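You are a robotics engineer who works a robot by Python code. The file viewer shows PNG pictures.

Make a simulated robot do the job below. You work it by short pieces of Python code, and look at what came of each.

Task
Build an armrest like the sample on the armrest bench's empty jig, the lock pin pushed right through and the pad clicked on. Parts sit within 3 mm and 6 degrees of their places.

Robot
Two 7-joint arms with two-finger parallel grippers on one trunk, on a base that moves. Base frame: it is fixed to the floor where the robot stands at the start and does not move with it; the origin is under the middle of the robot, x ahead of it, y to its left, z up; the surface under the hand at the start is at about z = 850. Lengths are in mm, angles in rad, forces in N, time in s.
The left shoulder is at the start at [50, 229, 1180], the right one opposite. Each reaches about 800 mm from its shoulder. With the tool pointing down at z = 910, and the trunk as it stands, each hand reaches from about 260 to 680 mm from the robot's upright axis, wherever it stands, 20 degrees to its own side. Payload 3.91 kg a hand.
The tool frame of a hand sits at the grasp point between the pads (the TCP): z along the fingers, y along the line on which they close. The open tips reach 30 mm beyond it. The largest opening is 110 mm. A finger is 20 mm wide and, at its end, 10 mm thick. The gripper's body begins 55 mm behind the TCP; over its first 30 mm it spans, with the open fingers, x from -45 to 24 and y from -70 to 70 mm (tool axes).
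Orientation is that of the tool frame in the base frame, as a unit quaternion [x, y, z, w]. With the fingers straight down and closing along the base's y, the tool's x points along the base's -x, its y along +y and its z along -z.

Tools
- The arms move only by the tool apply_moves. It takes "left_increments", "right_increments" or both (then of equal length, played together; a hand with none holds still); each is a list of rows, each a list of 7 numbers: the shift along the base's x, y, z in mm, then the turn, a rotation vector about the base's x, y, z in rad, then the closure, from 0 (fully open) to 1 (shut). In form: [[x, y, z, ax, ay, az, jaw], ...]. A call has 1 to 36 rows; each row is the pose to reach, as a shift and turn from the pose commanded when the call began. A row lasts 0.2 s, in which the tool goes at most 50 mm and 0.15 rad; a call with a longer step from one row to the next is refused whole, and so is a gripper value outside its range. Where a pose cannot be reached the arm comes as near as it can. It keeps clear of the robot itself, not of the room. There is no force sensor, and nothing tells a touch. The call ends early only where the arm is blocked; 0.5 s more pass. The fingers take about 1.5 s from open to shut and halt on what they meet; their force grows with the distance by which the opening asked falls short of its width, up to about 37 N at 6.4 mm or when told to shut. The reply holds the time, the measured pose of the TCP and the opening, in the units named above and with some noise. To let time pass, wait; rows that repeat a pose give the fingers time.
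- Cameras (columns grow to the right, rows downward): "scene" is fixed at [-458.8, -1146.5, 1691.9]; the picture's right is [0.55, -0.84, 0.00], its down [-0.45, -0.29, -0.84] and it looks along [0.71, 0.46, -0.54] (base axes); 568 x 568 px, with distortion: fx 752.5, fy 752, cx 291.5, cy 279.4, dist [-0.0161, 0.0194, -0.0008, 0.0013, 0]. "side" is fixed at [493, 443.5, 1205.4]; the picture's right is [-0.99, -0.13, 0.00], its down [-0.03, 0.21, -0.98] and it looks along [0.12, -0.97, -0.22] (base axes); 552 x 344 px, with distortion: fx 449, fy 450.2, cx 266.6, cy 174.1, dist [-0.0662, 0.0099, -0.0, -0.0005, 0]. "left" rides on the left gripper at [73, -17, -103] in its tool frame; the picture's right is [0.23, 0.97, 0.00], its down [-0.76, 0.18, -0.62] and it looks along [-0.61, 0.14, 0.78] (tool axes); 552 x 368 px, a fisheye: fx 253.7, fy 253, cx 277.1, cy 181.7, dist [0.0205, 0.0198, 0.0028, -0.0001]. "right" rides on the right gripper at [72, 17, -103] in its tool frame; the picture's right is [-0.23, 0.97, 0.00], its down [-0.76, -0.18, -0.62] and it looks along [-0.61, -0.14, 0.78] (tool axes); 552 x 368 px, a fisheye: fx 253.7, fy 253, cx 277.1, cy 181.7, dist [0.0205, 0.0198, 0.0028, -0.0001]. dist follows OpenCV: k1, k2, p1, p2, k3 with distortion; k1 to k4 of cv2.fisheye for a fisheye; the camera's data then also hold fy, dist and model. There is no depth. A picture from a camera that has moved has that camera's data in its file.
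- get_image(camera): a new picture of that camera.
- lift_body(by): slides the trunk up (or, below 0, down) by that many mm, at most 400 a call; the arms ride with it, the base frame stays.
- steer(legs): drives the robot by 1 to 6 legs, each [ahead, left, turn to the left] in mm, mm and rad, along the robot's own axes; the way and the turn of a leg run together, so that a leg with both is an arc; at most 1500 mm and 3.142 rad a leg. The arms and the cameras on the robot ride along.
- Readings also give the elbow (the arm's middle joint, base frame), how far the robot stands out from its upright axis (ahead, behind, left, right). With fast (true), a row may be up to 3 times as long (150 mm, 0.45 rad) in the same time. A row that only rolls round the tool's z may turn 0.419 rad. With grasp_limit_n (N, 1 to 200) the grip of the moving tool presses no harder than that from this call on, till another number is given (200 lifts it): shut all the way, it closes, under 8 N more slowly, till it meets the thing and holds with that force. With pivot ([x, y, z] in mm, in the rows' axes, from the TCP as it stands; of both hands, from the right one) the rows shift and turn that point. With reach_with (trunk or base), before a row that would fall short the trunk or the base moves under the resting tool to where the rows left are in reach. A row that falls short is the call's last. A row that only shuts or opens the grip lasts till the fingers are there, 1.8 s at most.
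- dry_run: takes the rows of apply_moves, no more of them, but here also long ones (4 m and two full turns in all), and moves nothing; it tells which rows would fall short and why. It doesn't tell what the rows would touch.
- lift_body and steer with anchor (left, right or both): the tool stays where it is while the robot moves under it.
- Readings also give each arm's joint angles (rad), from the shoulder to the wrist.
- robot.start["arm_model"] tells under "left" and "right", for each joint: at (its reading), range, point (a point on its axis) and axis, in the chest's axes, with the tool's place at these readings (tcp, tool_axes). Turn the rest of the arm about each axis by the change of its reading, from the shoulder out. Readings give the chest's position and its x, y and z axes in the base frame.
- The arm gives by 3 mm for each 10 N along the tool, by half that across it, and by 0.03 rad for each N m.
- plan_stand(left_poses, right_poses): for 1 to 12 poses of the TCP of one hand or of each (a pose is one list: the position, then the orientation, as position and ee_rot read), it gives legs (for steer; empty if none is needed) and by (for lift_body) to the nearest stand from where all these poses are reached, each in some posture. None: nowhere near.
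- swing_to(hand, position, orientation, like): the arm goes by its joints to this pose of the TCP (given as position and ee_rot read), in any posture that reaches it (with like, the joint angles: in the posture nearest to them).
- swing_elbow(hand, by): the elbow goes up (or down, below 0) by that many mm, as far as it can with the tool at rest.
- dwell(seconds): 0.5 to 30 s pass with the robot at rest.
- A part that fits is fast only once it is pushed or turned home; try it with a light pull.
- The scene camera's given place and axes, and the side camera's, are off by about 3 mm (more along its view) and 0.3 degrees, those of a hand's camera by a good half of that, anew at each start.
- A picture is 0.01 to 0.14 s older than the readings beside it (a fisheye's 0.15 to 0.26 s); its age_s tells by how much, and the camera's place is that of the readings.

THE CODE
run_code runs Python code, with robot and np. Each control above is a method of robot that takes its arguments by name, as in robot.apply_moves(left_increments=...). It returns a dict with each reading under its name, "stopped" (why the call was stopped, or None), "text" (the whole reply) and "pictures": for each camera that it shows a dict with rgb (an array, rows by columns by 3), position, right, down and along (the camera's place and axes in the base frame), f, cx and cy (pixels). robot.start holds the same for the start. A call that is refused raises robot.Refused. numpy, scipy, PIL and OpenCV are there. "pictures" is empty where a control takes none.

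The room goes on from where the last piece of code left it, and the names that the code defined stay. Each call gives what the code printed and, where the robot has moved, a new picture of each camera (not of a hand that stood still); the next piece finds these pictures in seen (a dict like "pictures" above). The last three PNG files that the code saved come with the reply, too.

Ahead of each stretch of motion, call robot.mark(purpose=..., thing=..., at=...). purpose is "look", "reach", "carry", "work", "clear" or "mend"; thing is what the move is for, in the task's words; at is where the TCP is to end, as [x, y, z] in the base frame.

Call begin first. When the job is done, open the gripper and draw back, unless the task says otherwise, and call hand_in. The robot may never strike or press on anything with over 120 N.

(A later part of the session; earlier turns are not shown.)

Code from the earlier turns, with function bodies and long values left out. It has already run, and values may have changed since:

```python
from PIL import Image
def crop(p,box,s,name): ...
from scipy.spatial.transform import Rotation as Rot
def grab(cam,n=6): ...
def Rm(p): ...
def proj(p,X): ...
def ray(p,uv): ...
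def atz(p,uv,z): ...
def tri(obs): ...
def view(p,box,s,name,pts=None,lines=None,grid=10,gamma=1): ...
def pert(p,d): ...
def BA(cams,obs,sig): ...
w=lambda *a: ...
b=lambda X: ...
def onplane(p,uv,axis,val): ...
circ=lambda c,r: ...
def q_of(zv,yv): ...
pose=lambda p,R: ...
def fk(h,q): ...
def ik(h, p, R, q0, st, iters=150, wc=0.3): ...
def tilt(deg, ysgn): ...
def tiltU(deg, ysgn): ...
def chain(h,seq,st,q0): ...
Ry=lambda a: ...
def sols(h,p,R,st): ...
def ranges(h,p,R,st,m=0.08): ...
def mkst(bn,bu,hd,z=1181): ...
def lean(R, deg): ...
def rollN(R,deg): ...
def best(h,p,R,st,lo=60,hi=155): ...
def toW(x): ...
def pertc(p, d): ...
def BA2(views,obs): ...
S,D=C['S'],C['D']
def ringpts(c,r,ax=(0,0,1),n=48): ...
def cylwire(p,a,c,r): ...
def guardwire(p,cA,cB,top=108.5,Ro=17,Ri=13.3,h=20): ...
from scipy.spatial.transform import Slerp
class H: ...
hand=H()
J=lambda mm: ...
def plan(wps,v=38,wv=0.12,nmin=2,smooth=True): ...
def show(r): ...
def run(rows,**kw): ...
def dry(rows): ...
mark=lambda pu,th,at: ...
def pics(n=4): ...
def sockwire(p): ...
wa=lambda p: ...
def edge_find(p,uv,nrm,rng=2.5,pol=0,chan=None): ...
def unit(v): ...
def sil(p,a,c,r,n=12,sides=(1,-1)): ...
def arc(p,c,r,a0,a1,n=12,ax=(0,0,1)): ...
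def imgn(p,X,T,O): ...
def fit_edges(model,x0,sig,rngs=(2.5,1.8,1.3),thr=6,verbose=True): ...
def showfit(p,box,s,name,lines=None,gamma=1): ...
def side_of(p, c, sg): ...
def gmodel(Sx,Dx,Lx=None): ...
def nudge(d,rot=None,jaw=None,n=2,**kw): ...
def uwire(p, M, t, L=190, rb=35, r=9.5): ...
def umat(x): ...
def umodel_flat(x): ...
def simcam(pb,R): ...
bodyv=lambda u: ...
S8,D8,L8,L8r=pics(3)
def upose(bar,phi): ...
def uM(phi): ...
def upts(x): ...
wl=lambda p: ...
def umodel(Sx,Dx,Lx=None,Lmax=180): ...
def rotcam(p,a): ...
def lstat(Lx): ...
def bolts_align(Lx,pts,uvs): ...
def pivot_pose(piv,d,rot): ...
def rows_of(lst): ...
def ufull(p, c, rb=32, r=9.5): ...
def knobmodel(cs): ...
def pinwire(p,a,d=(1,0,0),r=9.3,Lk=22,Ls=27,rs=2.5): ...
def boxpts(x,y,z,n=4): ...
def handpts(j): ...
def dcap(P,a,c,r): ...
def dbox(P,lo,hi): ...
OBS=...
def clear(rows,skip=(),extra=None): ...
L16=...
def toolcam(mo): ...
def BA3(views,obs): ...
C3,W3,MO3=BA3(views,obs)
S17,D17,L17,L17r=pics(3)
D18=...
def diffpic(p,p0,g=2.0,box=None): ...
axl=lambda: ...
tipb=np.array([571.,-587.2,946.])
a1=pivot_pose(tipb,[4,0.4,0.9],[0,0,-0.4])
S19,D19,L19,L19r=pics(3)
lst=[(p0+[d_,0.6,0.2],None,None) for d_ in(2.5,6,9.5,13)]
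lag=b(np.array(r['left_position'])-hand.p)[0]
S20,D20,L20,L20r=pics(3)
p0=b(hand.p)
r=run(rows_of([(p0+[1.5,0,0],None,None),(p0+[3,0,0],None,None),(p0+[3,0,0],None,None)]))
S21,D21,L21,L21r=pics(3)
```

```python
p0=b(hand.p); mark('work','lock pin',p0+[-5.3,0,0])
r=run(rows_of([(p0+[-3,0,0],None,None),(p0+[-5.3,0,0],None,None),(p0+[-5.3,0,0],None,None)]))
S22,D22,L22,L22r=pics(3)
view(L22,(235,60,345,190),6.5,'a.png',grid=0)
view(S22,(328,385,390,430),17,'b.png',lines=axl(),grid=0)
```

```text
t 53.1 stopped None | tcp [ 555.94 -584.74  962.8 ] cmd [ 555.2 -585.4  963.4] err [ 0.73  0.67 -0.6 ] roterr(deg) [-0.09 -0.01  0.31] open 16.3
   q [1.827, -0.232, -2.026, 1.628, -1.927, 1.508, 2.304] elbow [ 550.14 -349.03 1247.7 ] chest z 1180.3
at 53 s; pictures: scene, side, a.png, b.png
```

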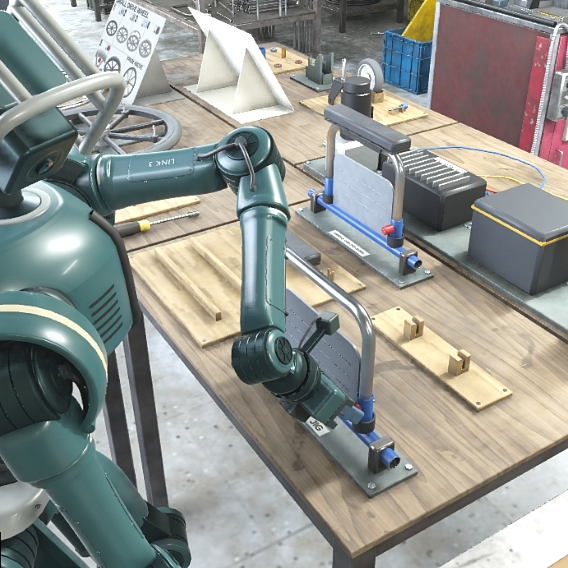

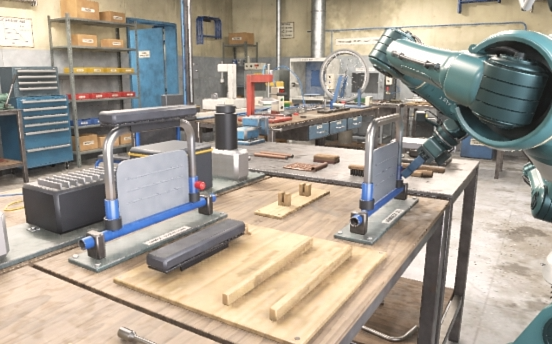

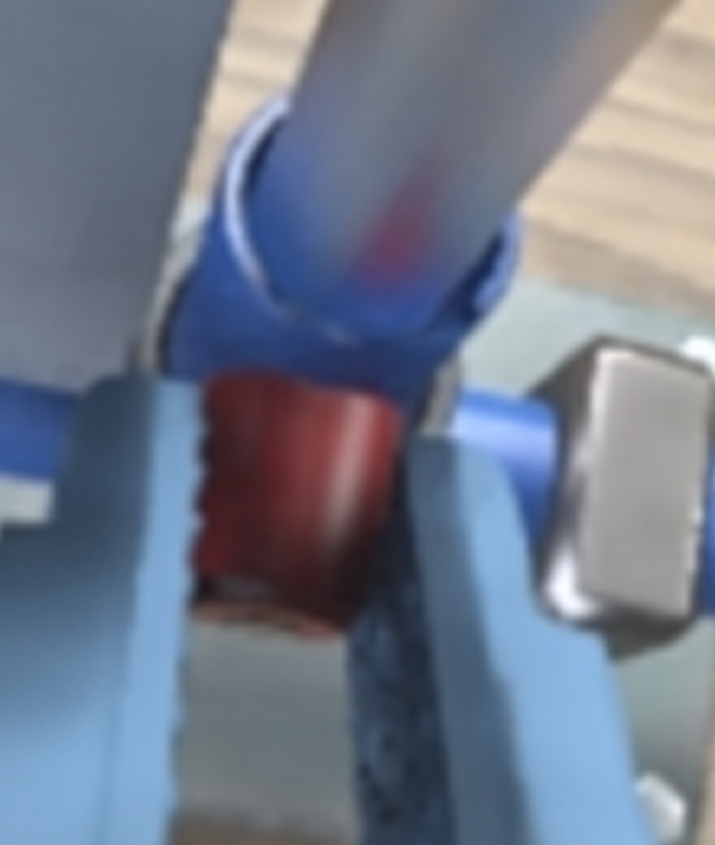

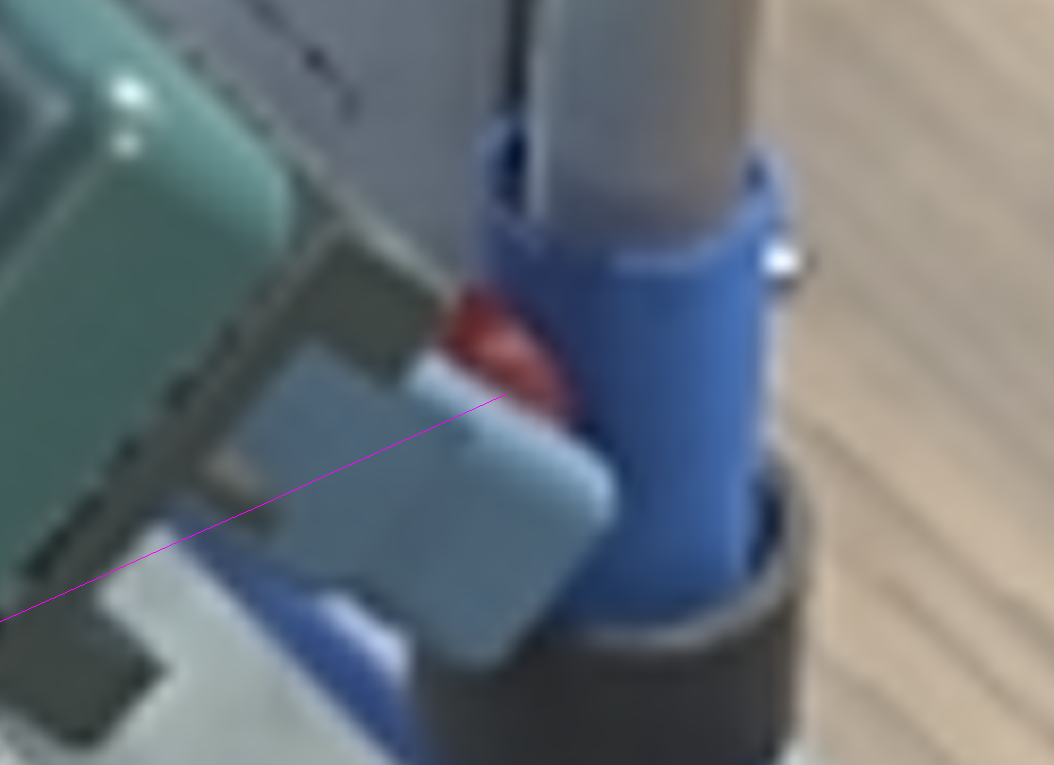

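```python
def boxwire(c,hx,hy,z0,z1,M=np.eye(3)):
    c=np.array(c,float); out=[]; q=np.array([[-hx,-hy],[hx,-hy],[hx,hy],[-hx,hy],[-hx,-hy]],float)
    for z in(z0,z1):
        P=np.vstack([np.linspace(q[i],q[i+1],12) for i in range(4)]); out.append(w(np.c_[P,np.full(len(P),z)]@M.T+c))
    for k in range(4): out.append(w(np.array([[*q[k],z0],[*q[k],z1]])@M.T+c))
    return out
def padwire(c,M=np.eye(3)): return boxwire(c,21,115,0,0,M)+boxwire(c,22.5,116.5,2.5,22.5,M)+boxwire(c,12.3,70,-15.3,0,M)
pc=np.array([801.5,-14.4,876.8]); sc=np.array([972,-68.4,1109.5])
def two(p1,box1,l1,p2,box2,l2,s1,s2,name,g=0.7):
    a=view(p1,box1,s1,None,lines=l1,grid=0,gamma=g); c=view(p2,box2,s2,None,lines=l2,grid=0,gamma=g)
    im=Image.new('RGB',(max(a.width,c.width),a.height+c.height)); im.paste(a,(0,0)); im.paste(c,(0,a.height)); im.save(name)
two(D,(140,212,255,280),padwire(pc),D,(92,98,207,140),padwire(sc),9.5,9.5,'a.png')
two(S,(240,205,328,275),padwire(pc),S,(318,98,415,162),padwire(sc),9,9,'b.png')
two(L16,(0,20,250,125),padwire(pc),L8,(70,0,220,210),padwire(pc),4.2,3,'c.png')
```

```text
at 53 s; pictures: a.png, b.png, c.png
```

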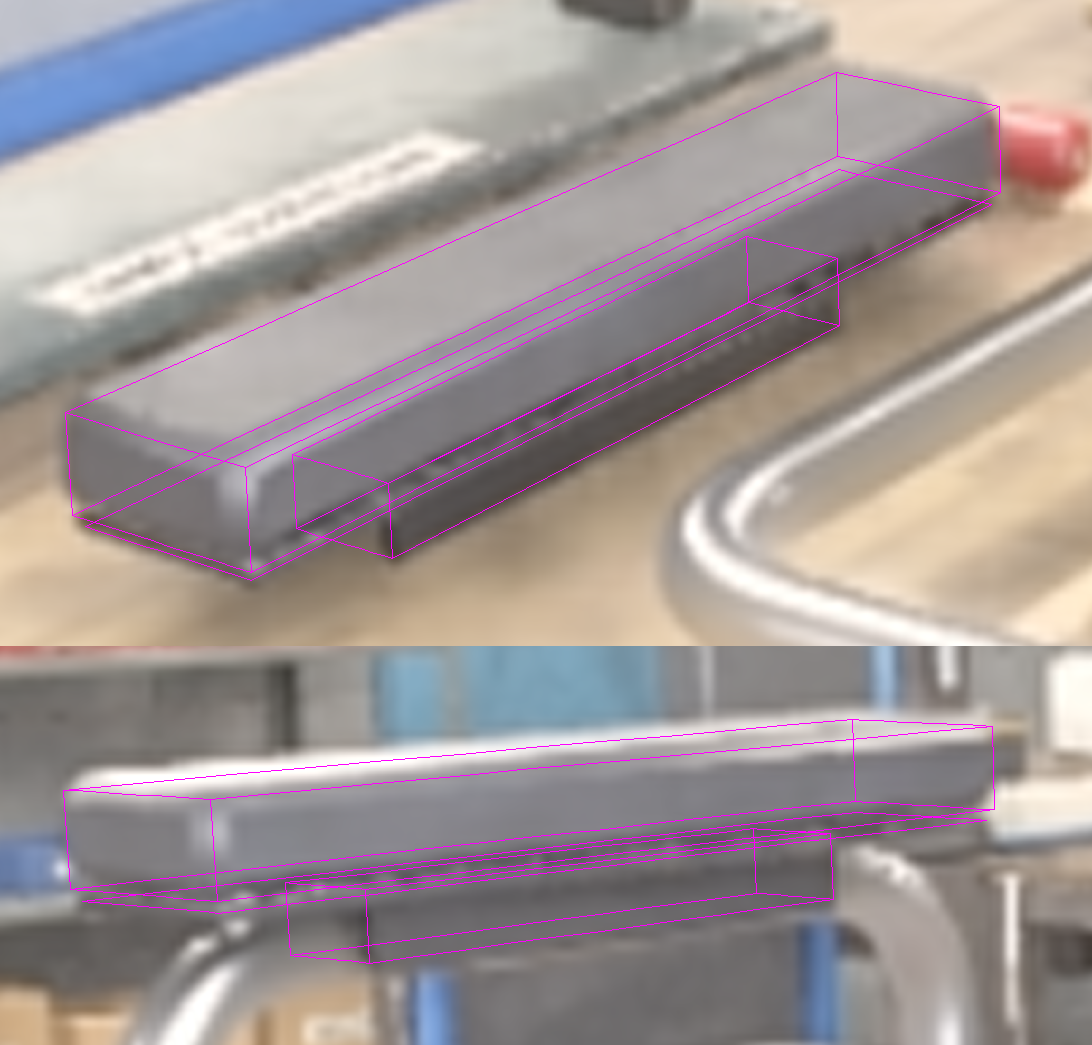

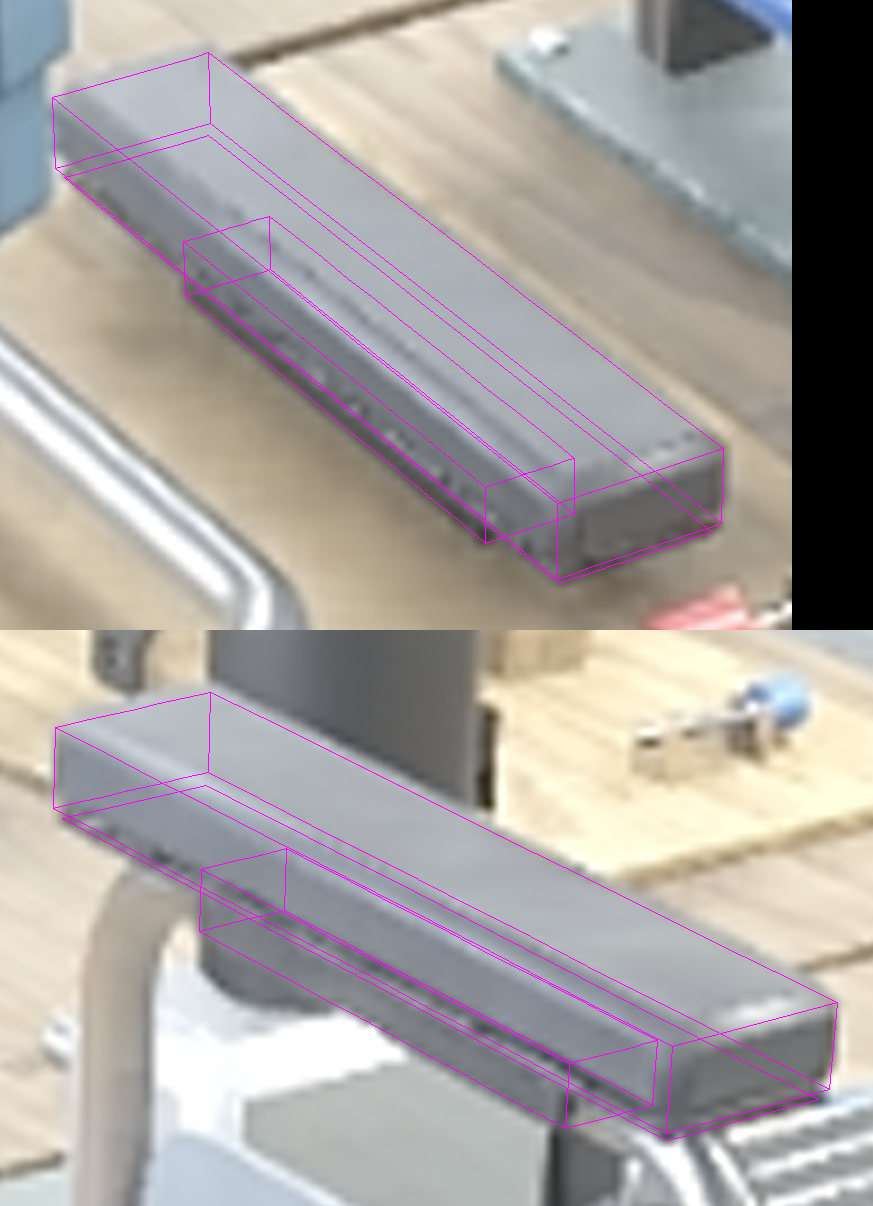

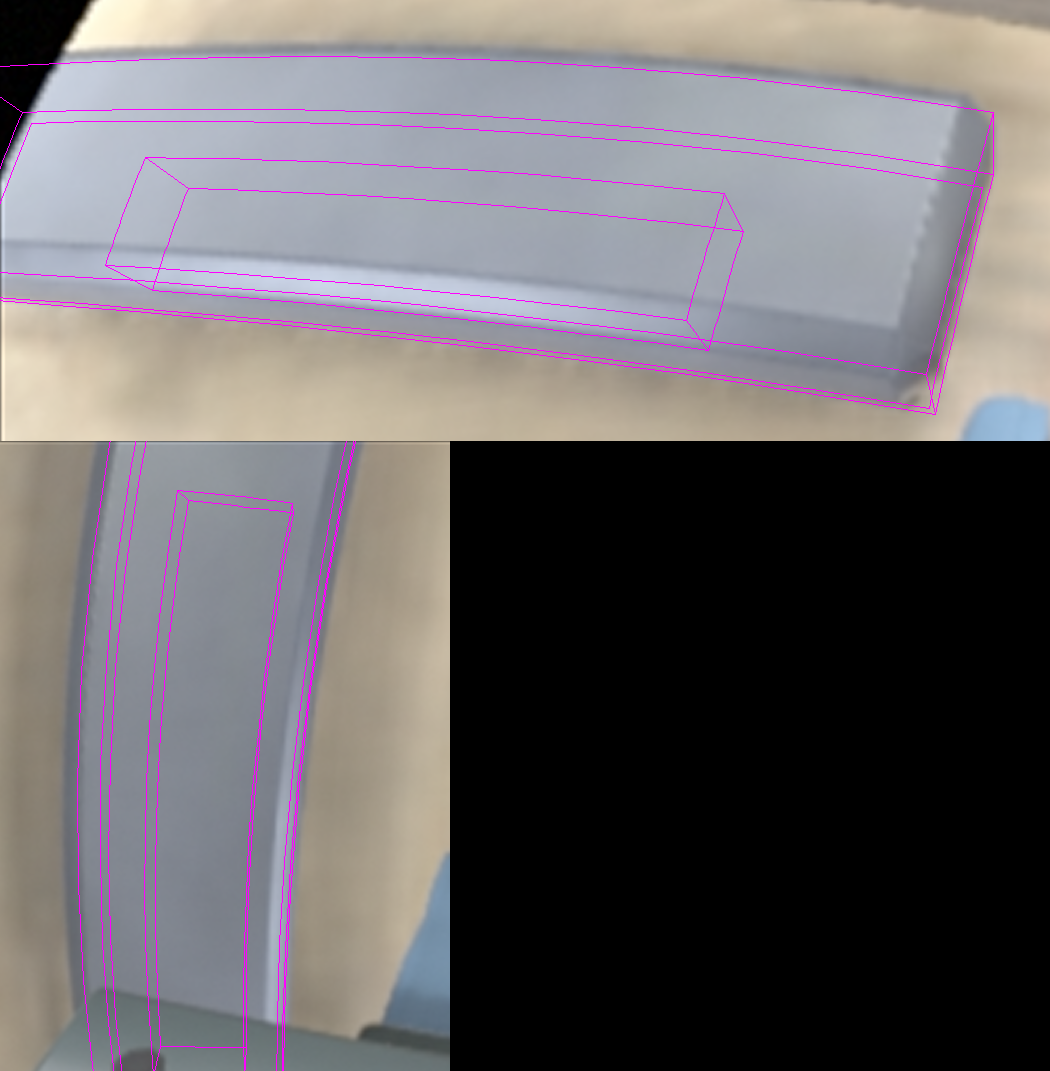

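```python
RD=tilt(0,-1); dpk=np.array([802.3,-13.6,904.5]); dpre=dpk+[0,0,45]
p0=b(hand.p); backp=p0+np.array([-36,0,26])
OBS['pin']=lambda P:dcap(P,(567,-586.8,947),(580,-586.8,947),8.5)
sv=(hand.p,hand.R,hand.j)
rows1=rows_of([(p0+[1.5,0,0],None,J(28)),(p0+[-10,0,9],None,J(30)),(p0+[-27,0,20],None,J(32)),(backp,None,J(32))]); clear(rows1)
hand.p=w(backp); hand.j=J(32)
sl=Slerp([0,1],Rot.concatenate([tiltU(18,-1),RD]))
way3=[((503,-560,1110),tiltU(20,-1),J(45)),((590,-420,1170),sl(0.3),J(60)),((730,-170,1120),sl(0.75),J(66)),((798,-25,1000),RD,J(66)),(dpre,RD,J(66))]
rows2=plan(way3,v=44); clear(rows2)
hand.p,hand.R,hand.j=sv
dry(rows_of([(backp,hand.R,None)]+way3+[(dpk,RD,None),((800,-20,960),RD,None),((700,-250,1130),RD,None),((593,-467,1175),RD,None),((593,-467,1125),RD,None)]))
```

```text
clearances {'bar': (16.0, 0), 'legB': (-0.9, 0), 'panel': (5.6, 0), 'rail': (17.8, 0), 'pin': (-1.7, 0)}
clearances {'legB': (40.3, 0), 'panel': (46.9, 0), 'pin': (38.7, 0), 'bar': (26.2, 9), 'legA': (36.2, 10), 'pad': (21.6, 21), 'table': (59.5, 21)}
11 rows: every row is in reach
at 53 s; pictures: scene, side
```

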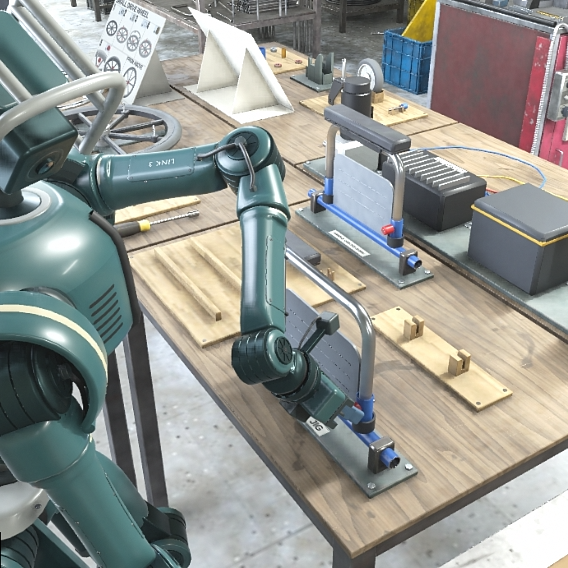

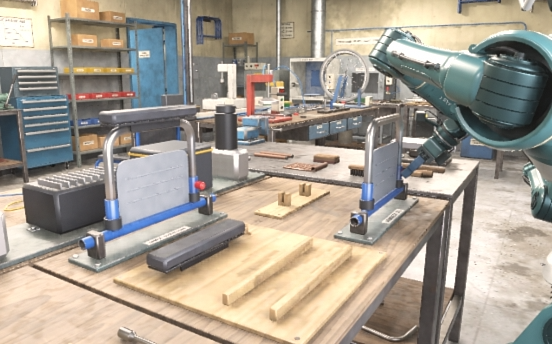

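```python
mark('clear','lock pin',backp)
r=run(rows_of([(p0,None,J(30)),(p0+[-10,0,9],None,J(30)),(p0+[-27,0,20],None,J(32)),(backp,None,J(32))]))
L23=grab('left',2)
rows=plan(way3,v=44); d=robot.dry_run(left_increments=rows.tolist()); print(d['text'])
view(L23,(235,10,345,170),6.5,'a.png',grid=0)
if 'every row' in d['text'] and r['left_opening']>27:
    mark('reach','pad',dpre); r=run(rows)
    S24,D24,L24,L24r=pics(3)
    view(L24,(130,0,430,240),3.5,'c.png',lines=padwire(pc),grid=0)
    two(S24,(335,385,395,435),None,S,(368,205,420,250),None,13,13,'b.png',g=1)
```

```text
t 54.8 stopped None | tcp [ 517.62 -585.26  987.6 ] cmd [ 519.2 -585.4  989.4] err [-1.58  0.15 -1.8 ] roterr(deg) [-0.15 -0.06  0.14] open 32.3
   q [1.871, -0.269, -1.95, 1.682, -1.869, 1.59, 2.353] elbow [ 538.28 -359.36 1259.4 ] chest z 1180.3
every row is in reach
t 59.7 stopped None | tcp [803.54 -11.52 948.1 ] cmd [802.3 -13.6 949.5] err [ 1.24  2.08 -1.4 ] roterr(deg) [-0.13  0.22  0.05] open 65.8
   q [1.428, 1.311, -1.524, 1.29, -1.578, 1.475, -1.203] elbow [ 514.77   78.45 1168.4 ] chest z 1180.3
at 60 s; pictures: scene, left, side, a.png, c.png, b.png
```

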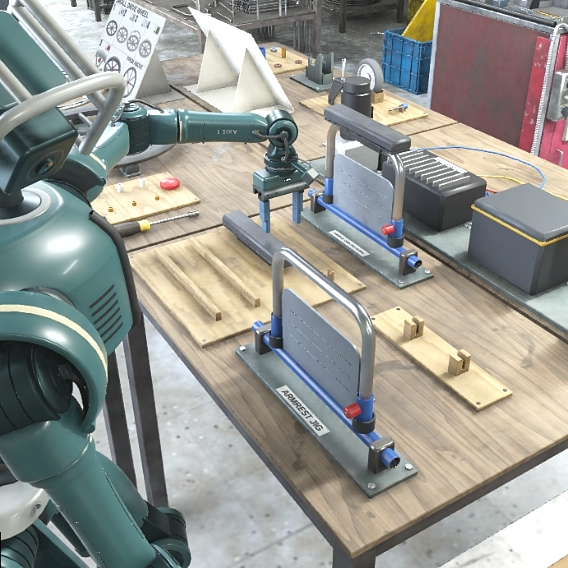

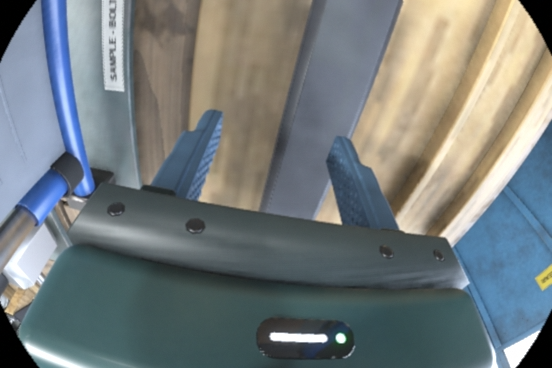

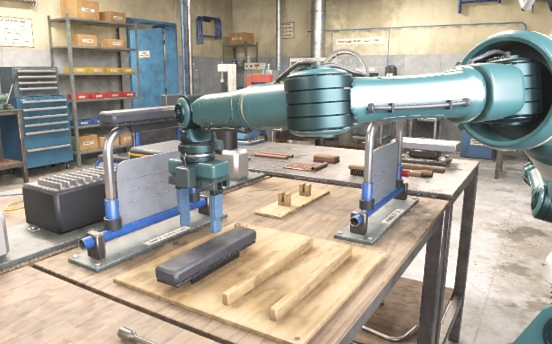

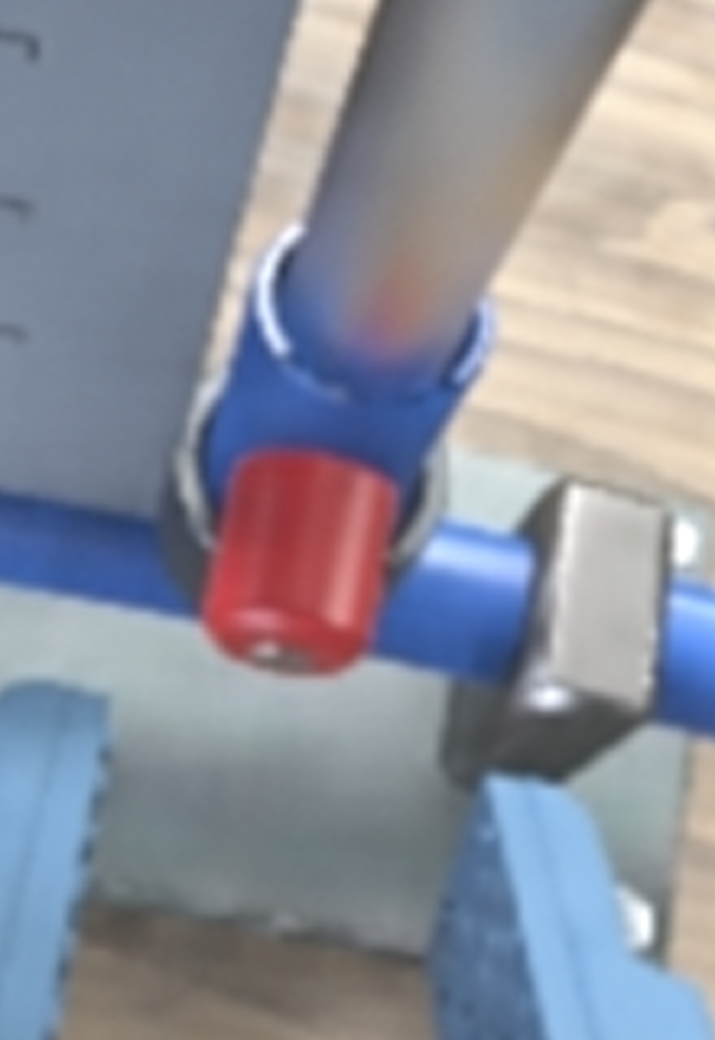

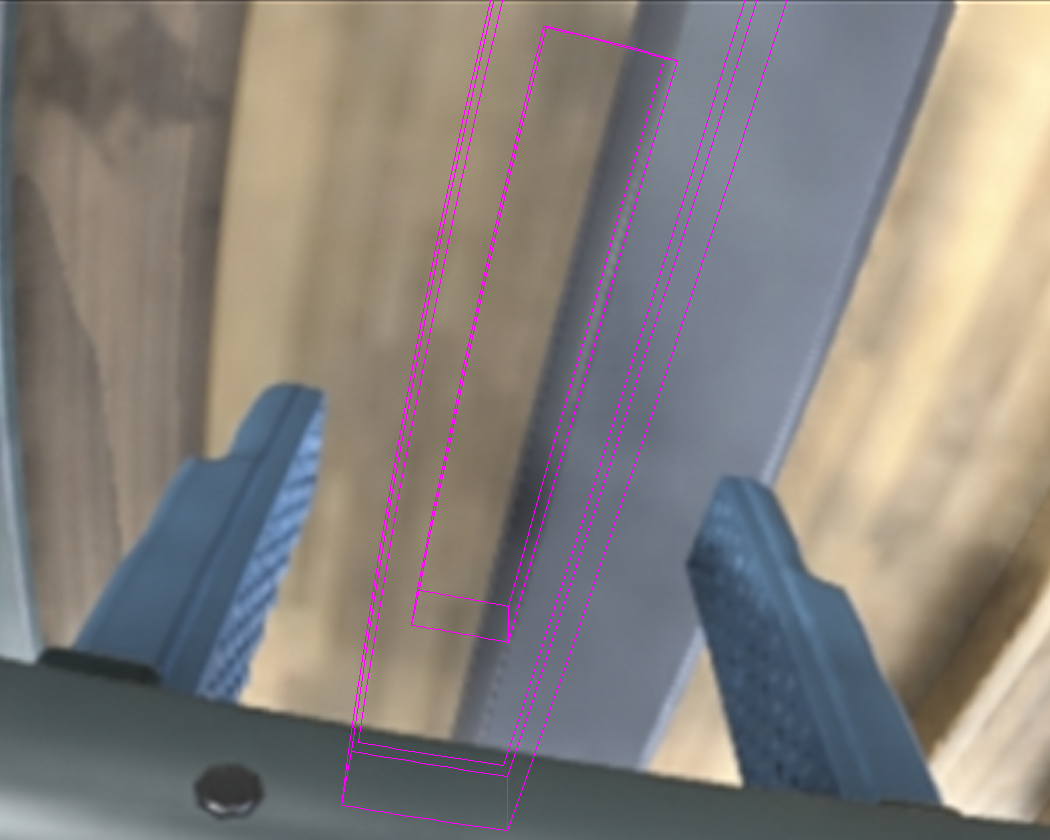

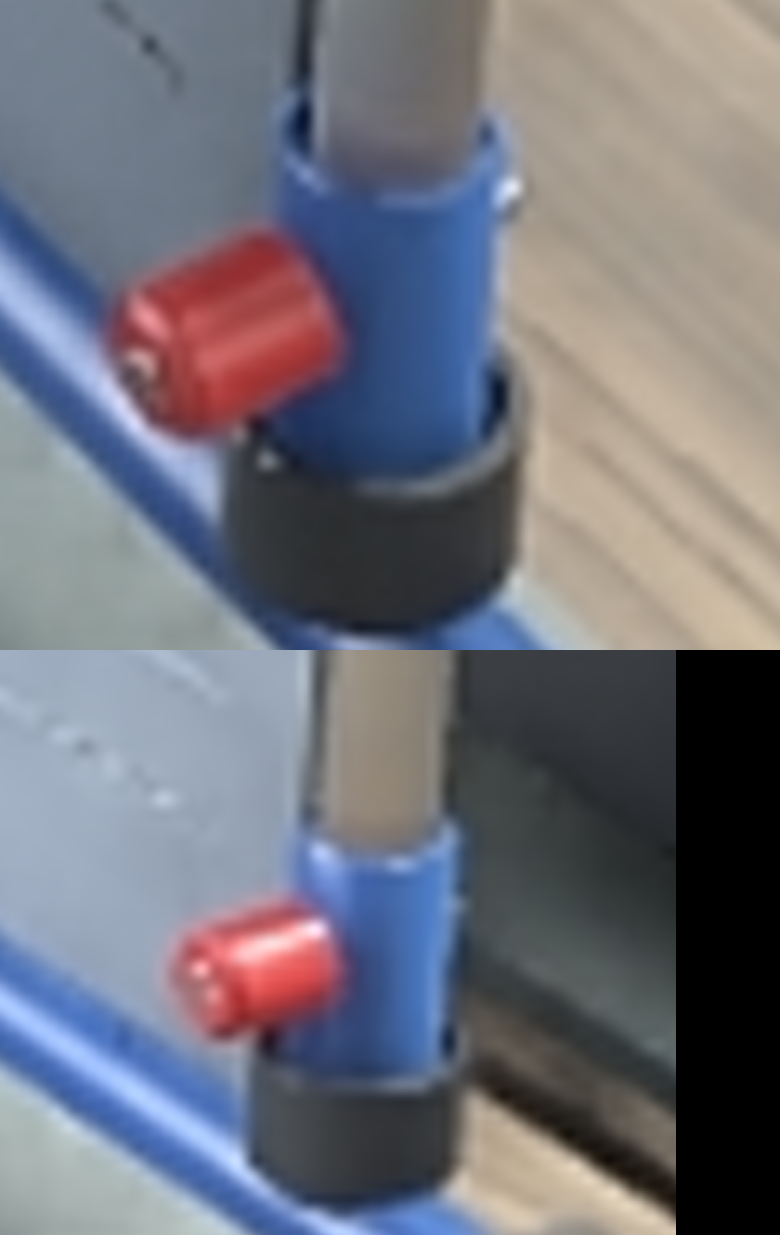

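```python
ims=[view(p,(135,205,275,295),3.8,None,lines=padwire(pc),grid=0) for p in(D17,D18,D22,D24)]
im=Image.new('RGB',(ims[0].width*2,ims[0].height*2))
for i,a in enumerate(ims): im.paste(a,((i%2)*a.width,(i//2)*a.height))
im.save('a.png')
view(D24,(145,212,270,292),9,'b.png',gamma=0.7)
view(S24,(212,200,340,295),8.5,'c.png',gamma=0.8)
```

```text
at 60 s; pictures: a.png, b.png, c.png
```

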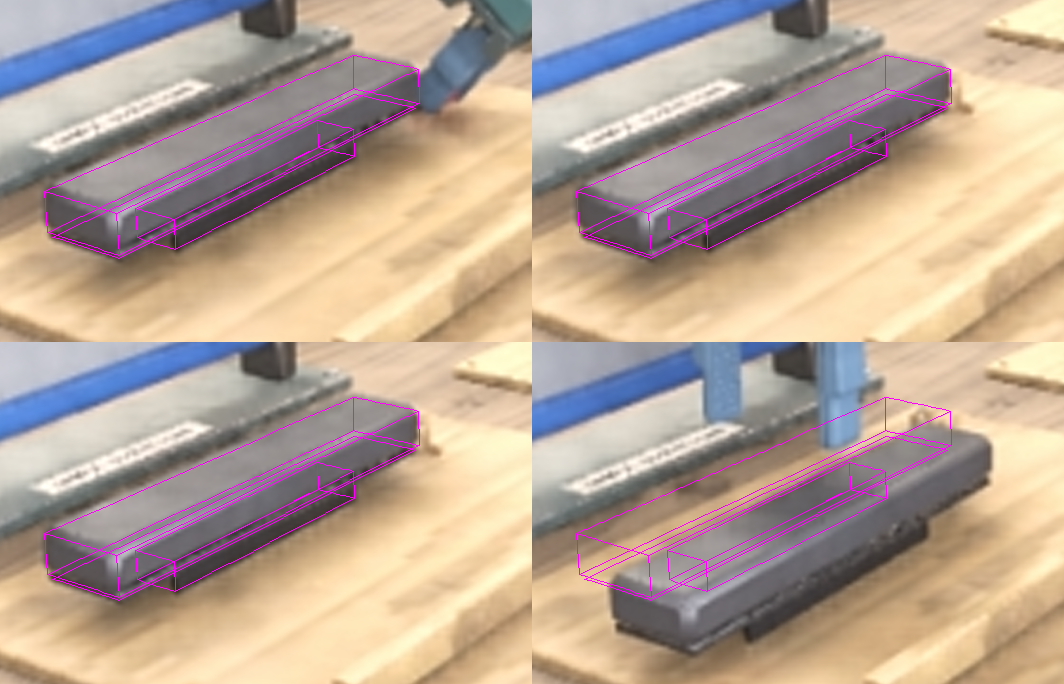

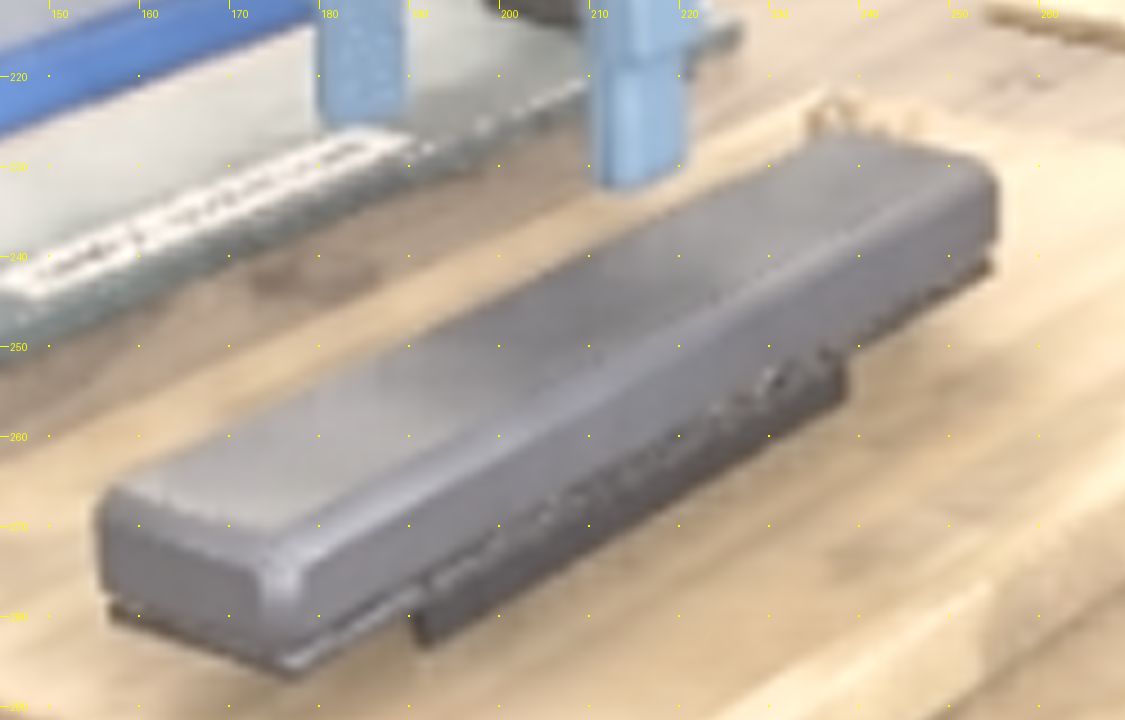

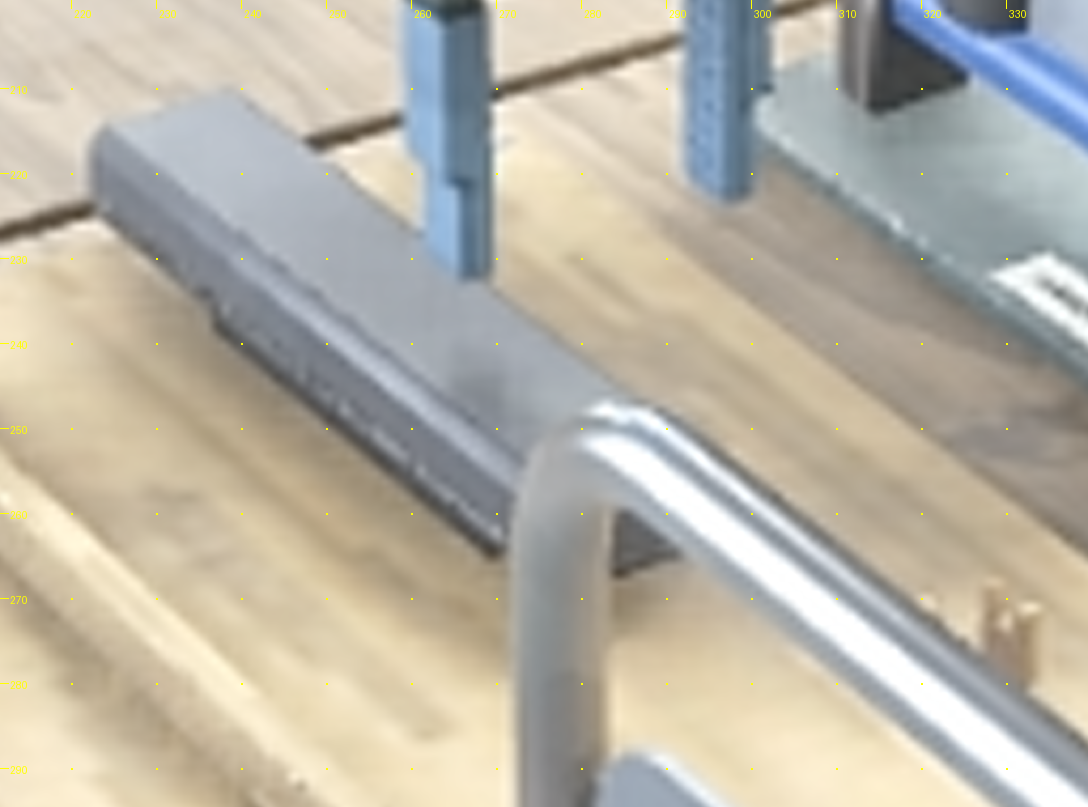

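```python
show(robot.dwell(seconds=0.5))
S25,D25,L25,L25r=pics(4)
print('change since last picture',np.abs(D25['rgb']-D24['rgb'])[240:290,150:260].mean(),np.abs(S25['rgb']-S24['rgb'])[210:260,220:255].mean())
for nm,uv,z in[('plateA',(176.8,286.8),876.6),('plateB',(254.8,241.6),877),('farA',(156.8,280.2),876.8),('chA',(191.8,283.6),861.5),('chB',(238.7,256),861.6)]: print(nm,onplane(D25,uv,2,z))
for nm,uv,z in[('chA',(237.0,238.0),861.5),('chB',(270.0,265.2),861.6)]: print('S',nm,onplane(S25,uv,2,z))
def line(a,c,o,n=14):
    a=np.array(a,float);c=np.array(c,float); return np.linspace(a,c,n),np.tile(unit(c-a),(n,1)),np.tile(np.array(o,float),(n,1))
def padT(x):
    M=Rot.from_rotvec([x[3]/115,x[4]/22,x[5]/115]).as_matrix(); return M,np.array(x[:3])
def padmodel(Sx,Dx,far=100):
    def m(x):
        M,t=padT(x); T=lambda *v: M@np.array(v,float)+t; e=x[6:]
        return [(Dx,line(T(-12.3,65,-15.3),T(-12.3,-65,-15.3),(0,0,-1)),0,None),
                (Dx,line(T(-18,115,0),T(18,115,0),(0,0,-1),8),0,None),
                (Dx,line(T(-21,-80,0),T(-21,-112,0),(0,0,-1),8),0,None),
                (Dx,line(T(21,100,24+e[0]),T(21,-100,24+e[0]),(0,0,1),20),0,None),
                (Dx,line(T(22+e[1],114,6),T(22+e[1],114,19),(1,0,0),5),0,None),
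                (Sx,line(T(-12.3,65,-15.3),T(-12.3,-60,-15.3),(0,0,-1)),0,None),
                (Sx,line(T(21,100,24+e[0]),T(21,-far,24+e[0]),(0,0,1),20),0,None),
                (Sx,line(T(-14,112,24+e[2]),T(14,112,24+e[2]),(0,0,1),8),0,None)]
    return m
xp0=fit_edges(padmodel(S,D),[801.5,-14.4,876.8,0,0,0,0,0,0],[3,3,.1,.1,.1,2,2,2,2])
xp1=fit_edges(padmodel(S25,D25,40),[768,22,876.8,0,0,0,*xp0[6:]],[5,5,.1,.1,.1,3,.1,.1,.1],rngs=(3,2.5,1.8,1.3))
M1,t1=padT(xp1)
two(D25,(145,215,265,292),padwire(t1,M1),S25,(215,203,305,275),padwire(t1,M1),8,8,'a.png')
L25=pertc(L25r,MO3['left']); view(L25,(180,0,430,240),3.5,'c.png',lines=padwire(t1+[1,1,0],M1),grid=0)
```

```text
t 60.2 stopped None | tcp [803.28 -12.63 948.7 ] cmd [802.3 -13.6 949.5] err [ 0.98  0.97 -0.8 ] roterr(deg) [-0.03  0.16  0.15] open 65.8
   q [1.429, 1.311, -1.524, 1.292, -1.578, 1.475, -1.199] elbow [ 514.77   78.45 1168.4 ] chest z 1180.2
change since last picture 36.67044 40.23638
plateA [729.57 128.91 876.6 ]
plateB [ 733.58 -100.1   877.  ]
farA [772.85 129.68 876.8 ]
chA [737.95  84.63 861.5 ]
chB [739.76 -53.12 861.6 ]
S chA [744.18  81.18 861.5 ]
S chB [746.74 -58.88 861.6 ]
x [800.32 -13.15 876.52  -0.     0.     0.19   3.8    4.74   4.49] sd [0.42 0.64 0.34 0.1  0.09 0.37 0.27 0.69 0.78] 
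 res [(0.21, 14), (-0.03, 7), (0.13, 8), (-0.05, 16), (0.02, 5), (-0.08, 14), (0.27, 18), (0.02, 7)]
x [769.9   18.26 876.81   0.01  -0.    -0.22   3.96   4.74   4.5 ] sd [0.39 1.   0.1  0.1  0.1  0.52 0.2  0.1  0.1 ] 
 res [(0.34, 13), (-0.4, 4), (0.86, 0), (0.03, 18), (-0.64, 0), (0.74, 1), (0.38, 12), (0.27, 5)]
at 60 s; pictures: scene, side, a.png, c.png
```

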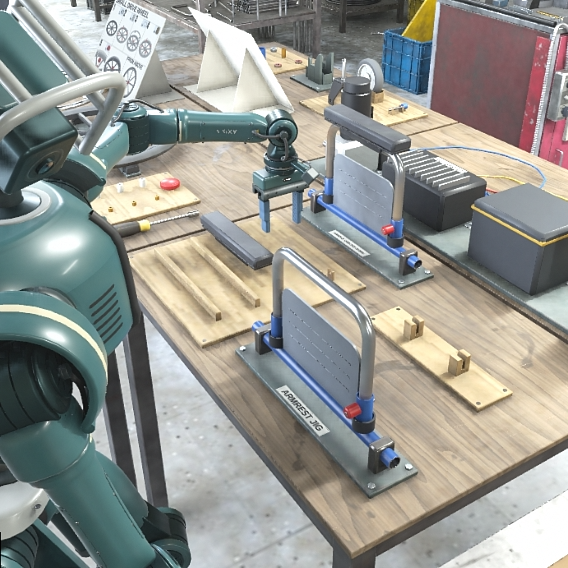

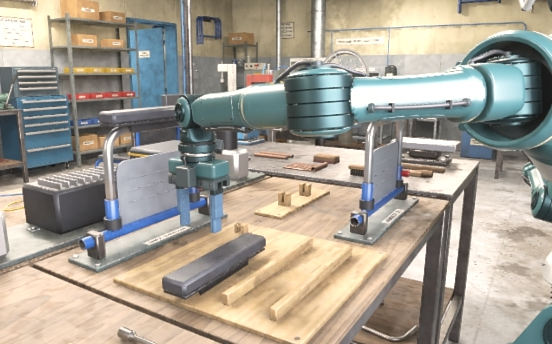

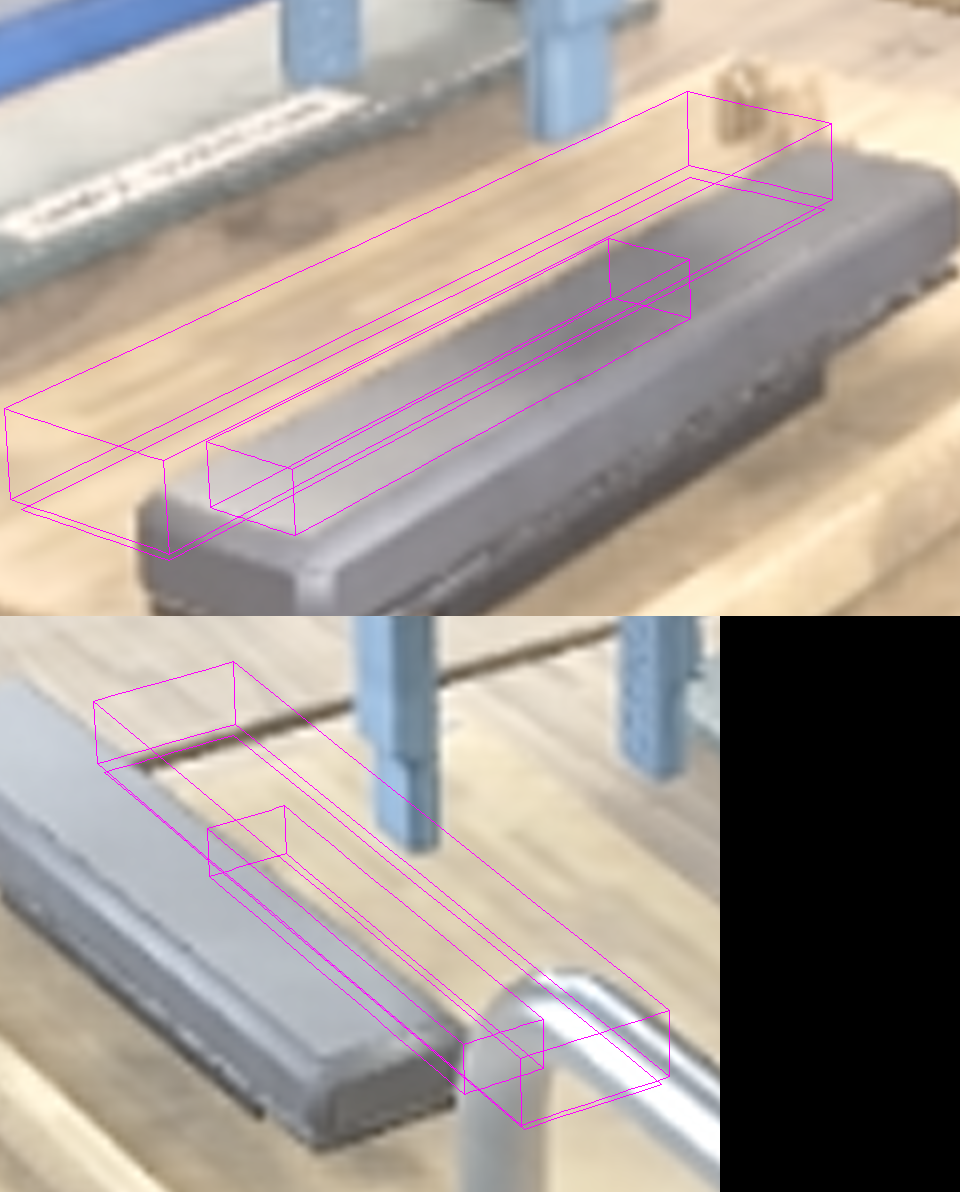

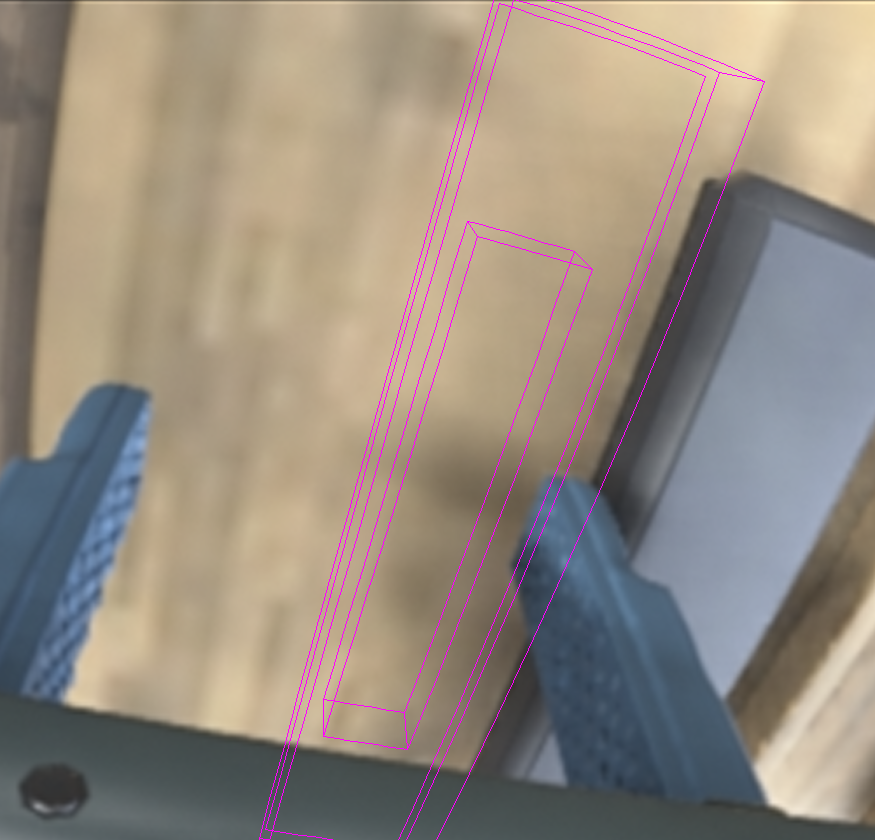

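```python
prev=grab('side',3); print('since the last piece',np.abs(prev['rgb']-D25['rgb'])[230:320,150:290].mean())
for i in range(6):
    r=robot.dwell(seconds=0.7); cur=grab('side',3); ch=np.abs(cur['rgb']-prev['rgb'])[230:320,150:290].mean(); print(r['t'],ch); prev=cur
    if ch<2: break
S26,D26,L26,L26r=pics(4)
view(D26,(150,220,290,315),8,'b.png',gamma=0.7)
view(S26,(180,200,290,285),9.5,'c.png',gamma=0.8)
```

```text
since the last piece 0.46904314
60.9 0.8147972
at 61 s; pictures: scene, side, b.png, c.png
```

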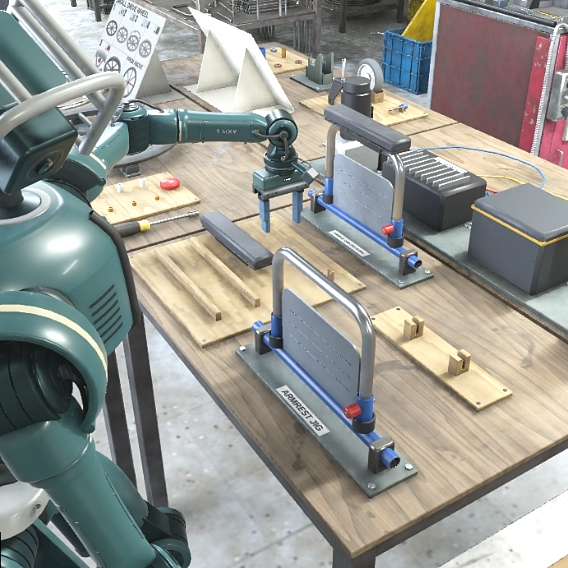

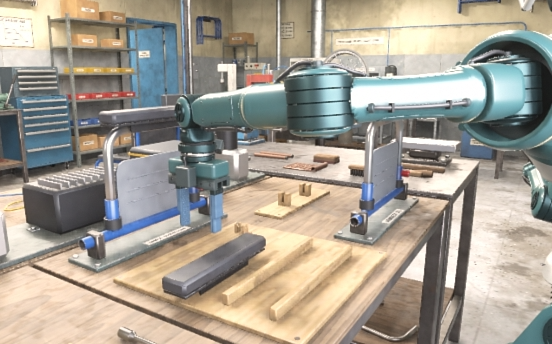

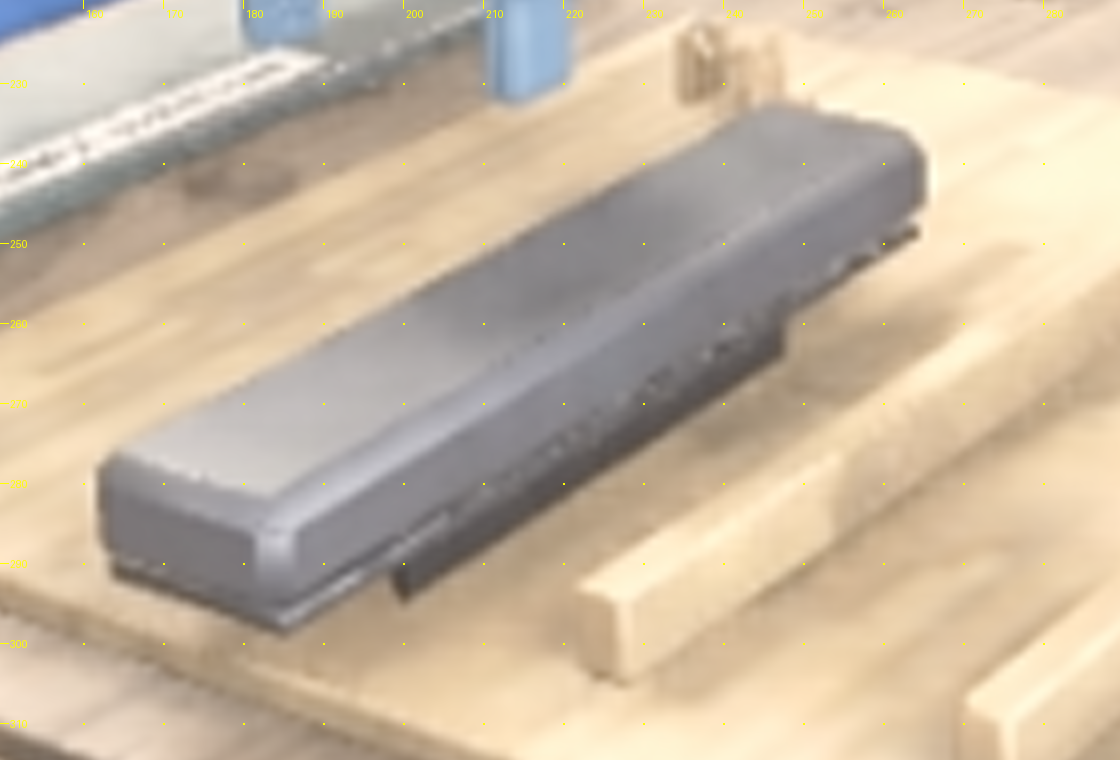

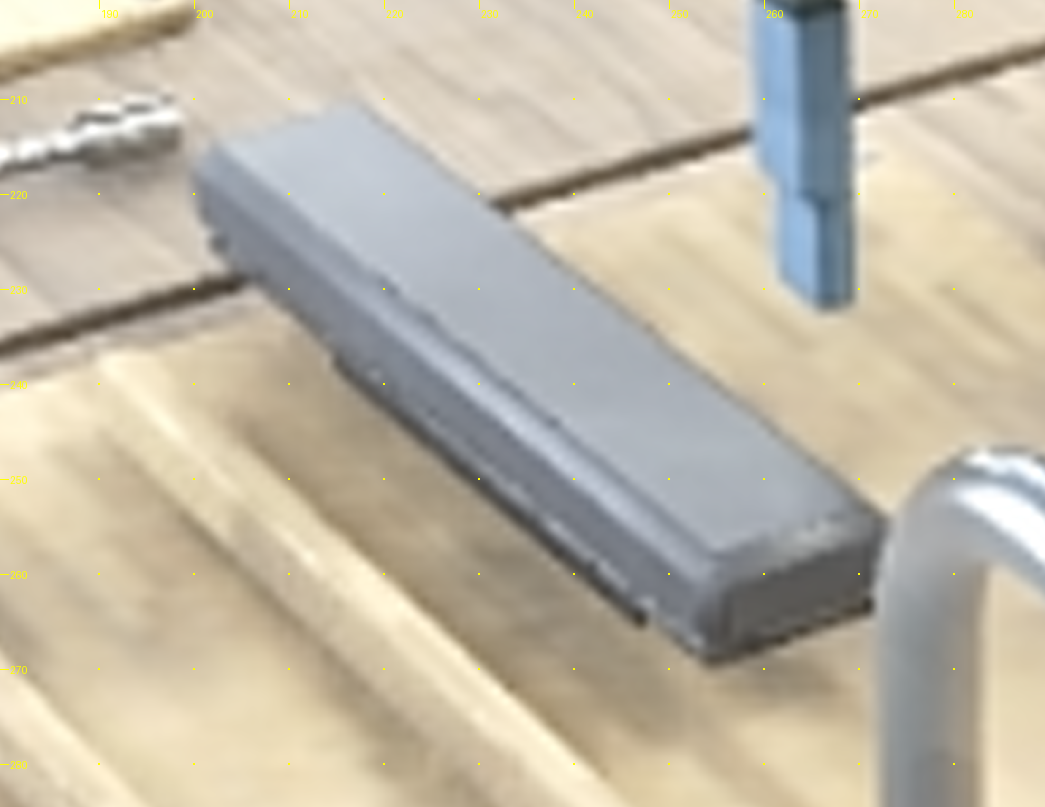

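```python
for nm,o in dict(plateA=((185.2,298.9),(202.3,225.6)),plateB=((264.5,248.8),(254.4,269.7)),chA=((200.0,295.0),(214.8,238.2)),chB=((247.6,264.0),(247.2,265.4))).items():
    X,e=tri([(D26,o[0]),(S26,o[1])]); print(nm,b(X),e)
xp1=fit_edges(padmodel(S26,D26),[716,36,876.5,0,0,0,*xp0[6:]],[5,5,.1,.1,.1,3,.1,.1,.1],rngs=(3,2.5,1.8,1.3))
M1,t1=padT(xp1)
two(D26,(155,225,275,302),padwire(t1,M1),S26,(192,203,282,275),padwire(t1,M1),8,8,'a.png')
L26=pertc(L26r,MO3['left']); view(L26,(300,20,500,240),4.5,'c.png',lines=padwire(t1+[1,1,0],M1),grid=0)
```

```text
plateA [693.06 150.17 876.03] [array([-0.1, -0.2]), array([-0.1,  0.1])]
plateB [697.68 -79.13 876.94] [array([-0.1, -0.2]), array([-0.1,  0.2])]
chA [701.52 107.03 861.16] [array([-0.2, -0.2]), array([-0.1,  0.2])]
chB [705.8  -33.34 860.89] [array([-0.2, -0.2]), array([-0.1,  0.2])]
x [715.21  36.9  876.41   0.02   0.09   2.84   3.76   4.73   4.51] sd [0.2  0.3  0.14 0.1  0.13 0.27 0.1  0.1  0.1 ] 
 res [(0.09, 14), (-0.01, 8), (-0.01, 8), (-0.26, 20), (-0.04, 5), (-0.03, 14), (0.35, 20), (0.19, 8)]
at 61 s; pictures: a.png, c.png
```

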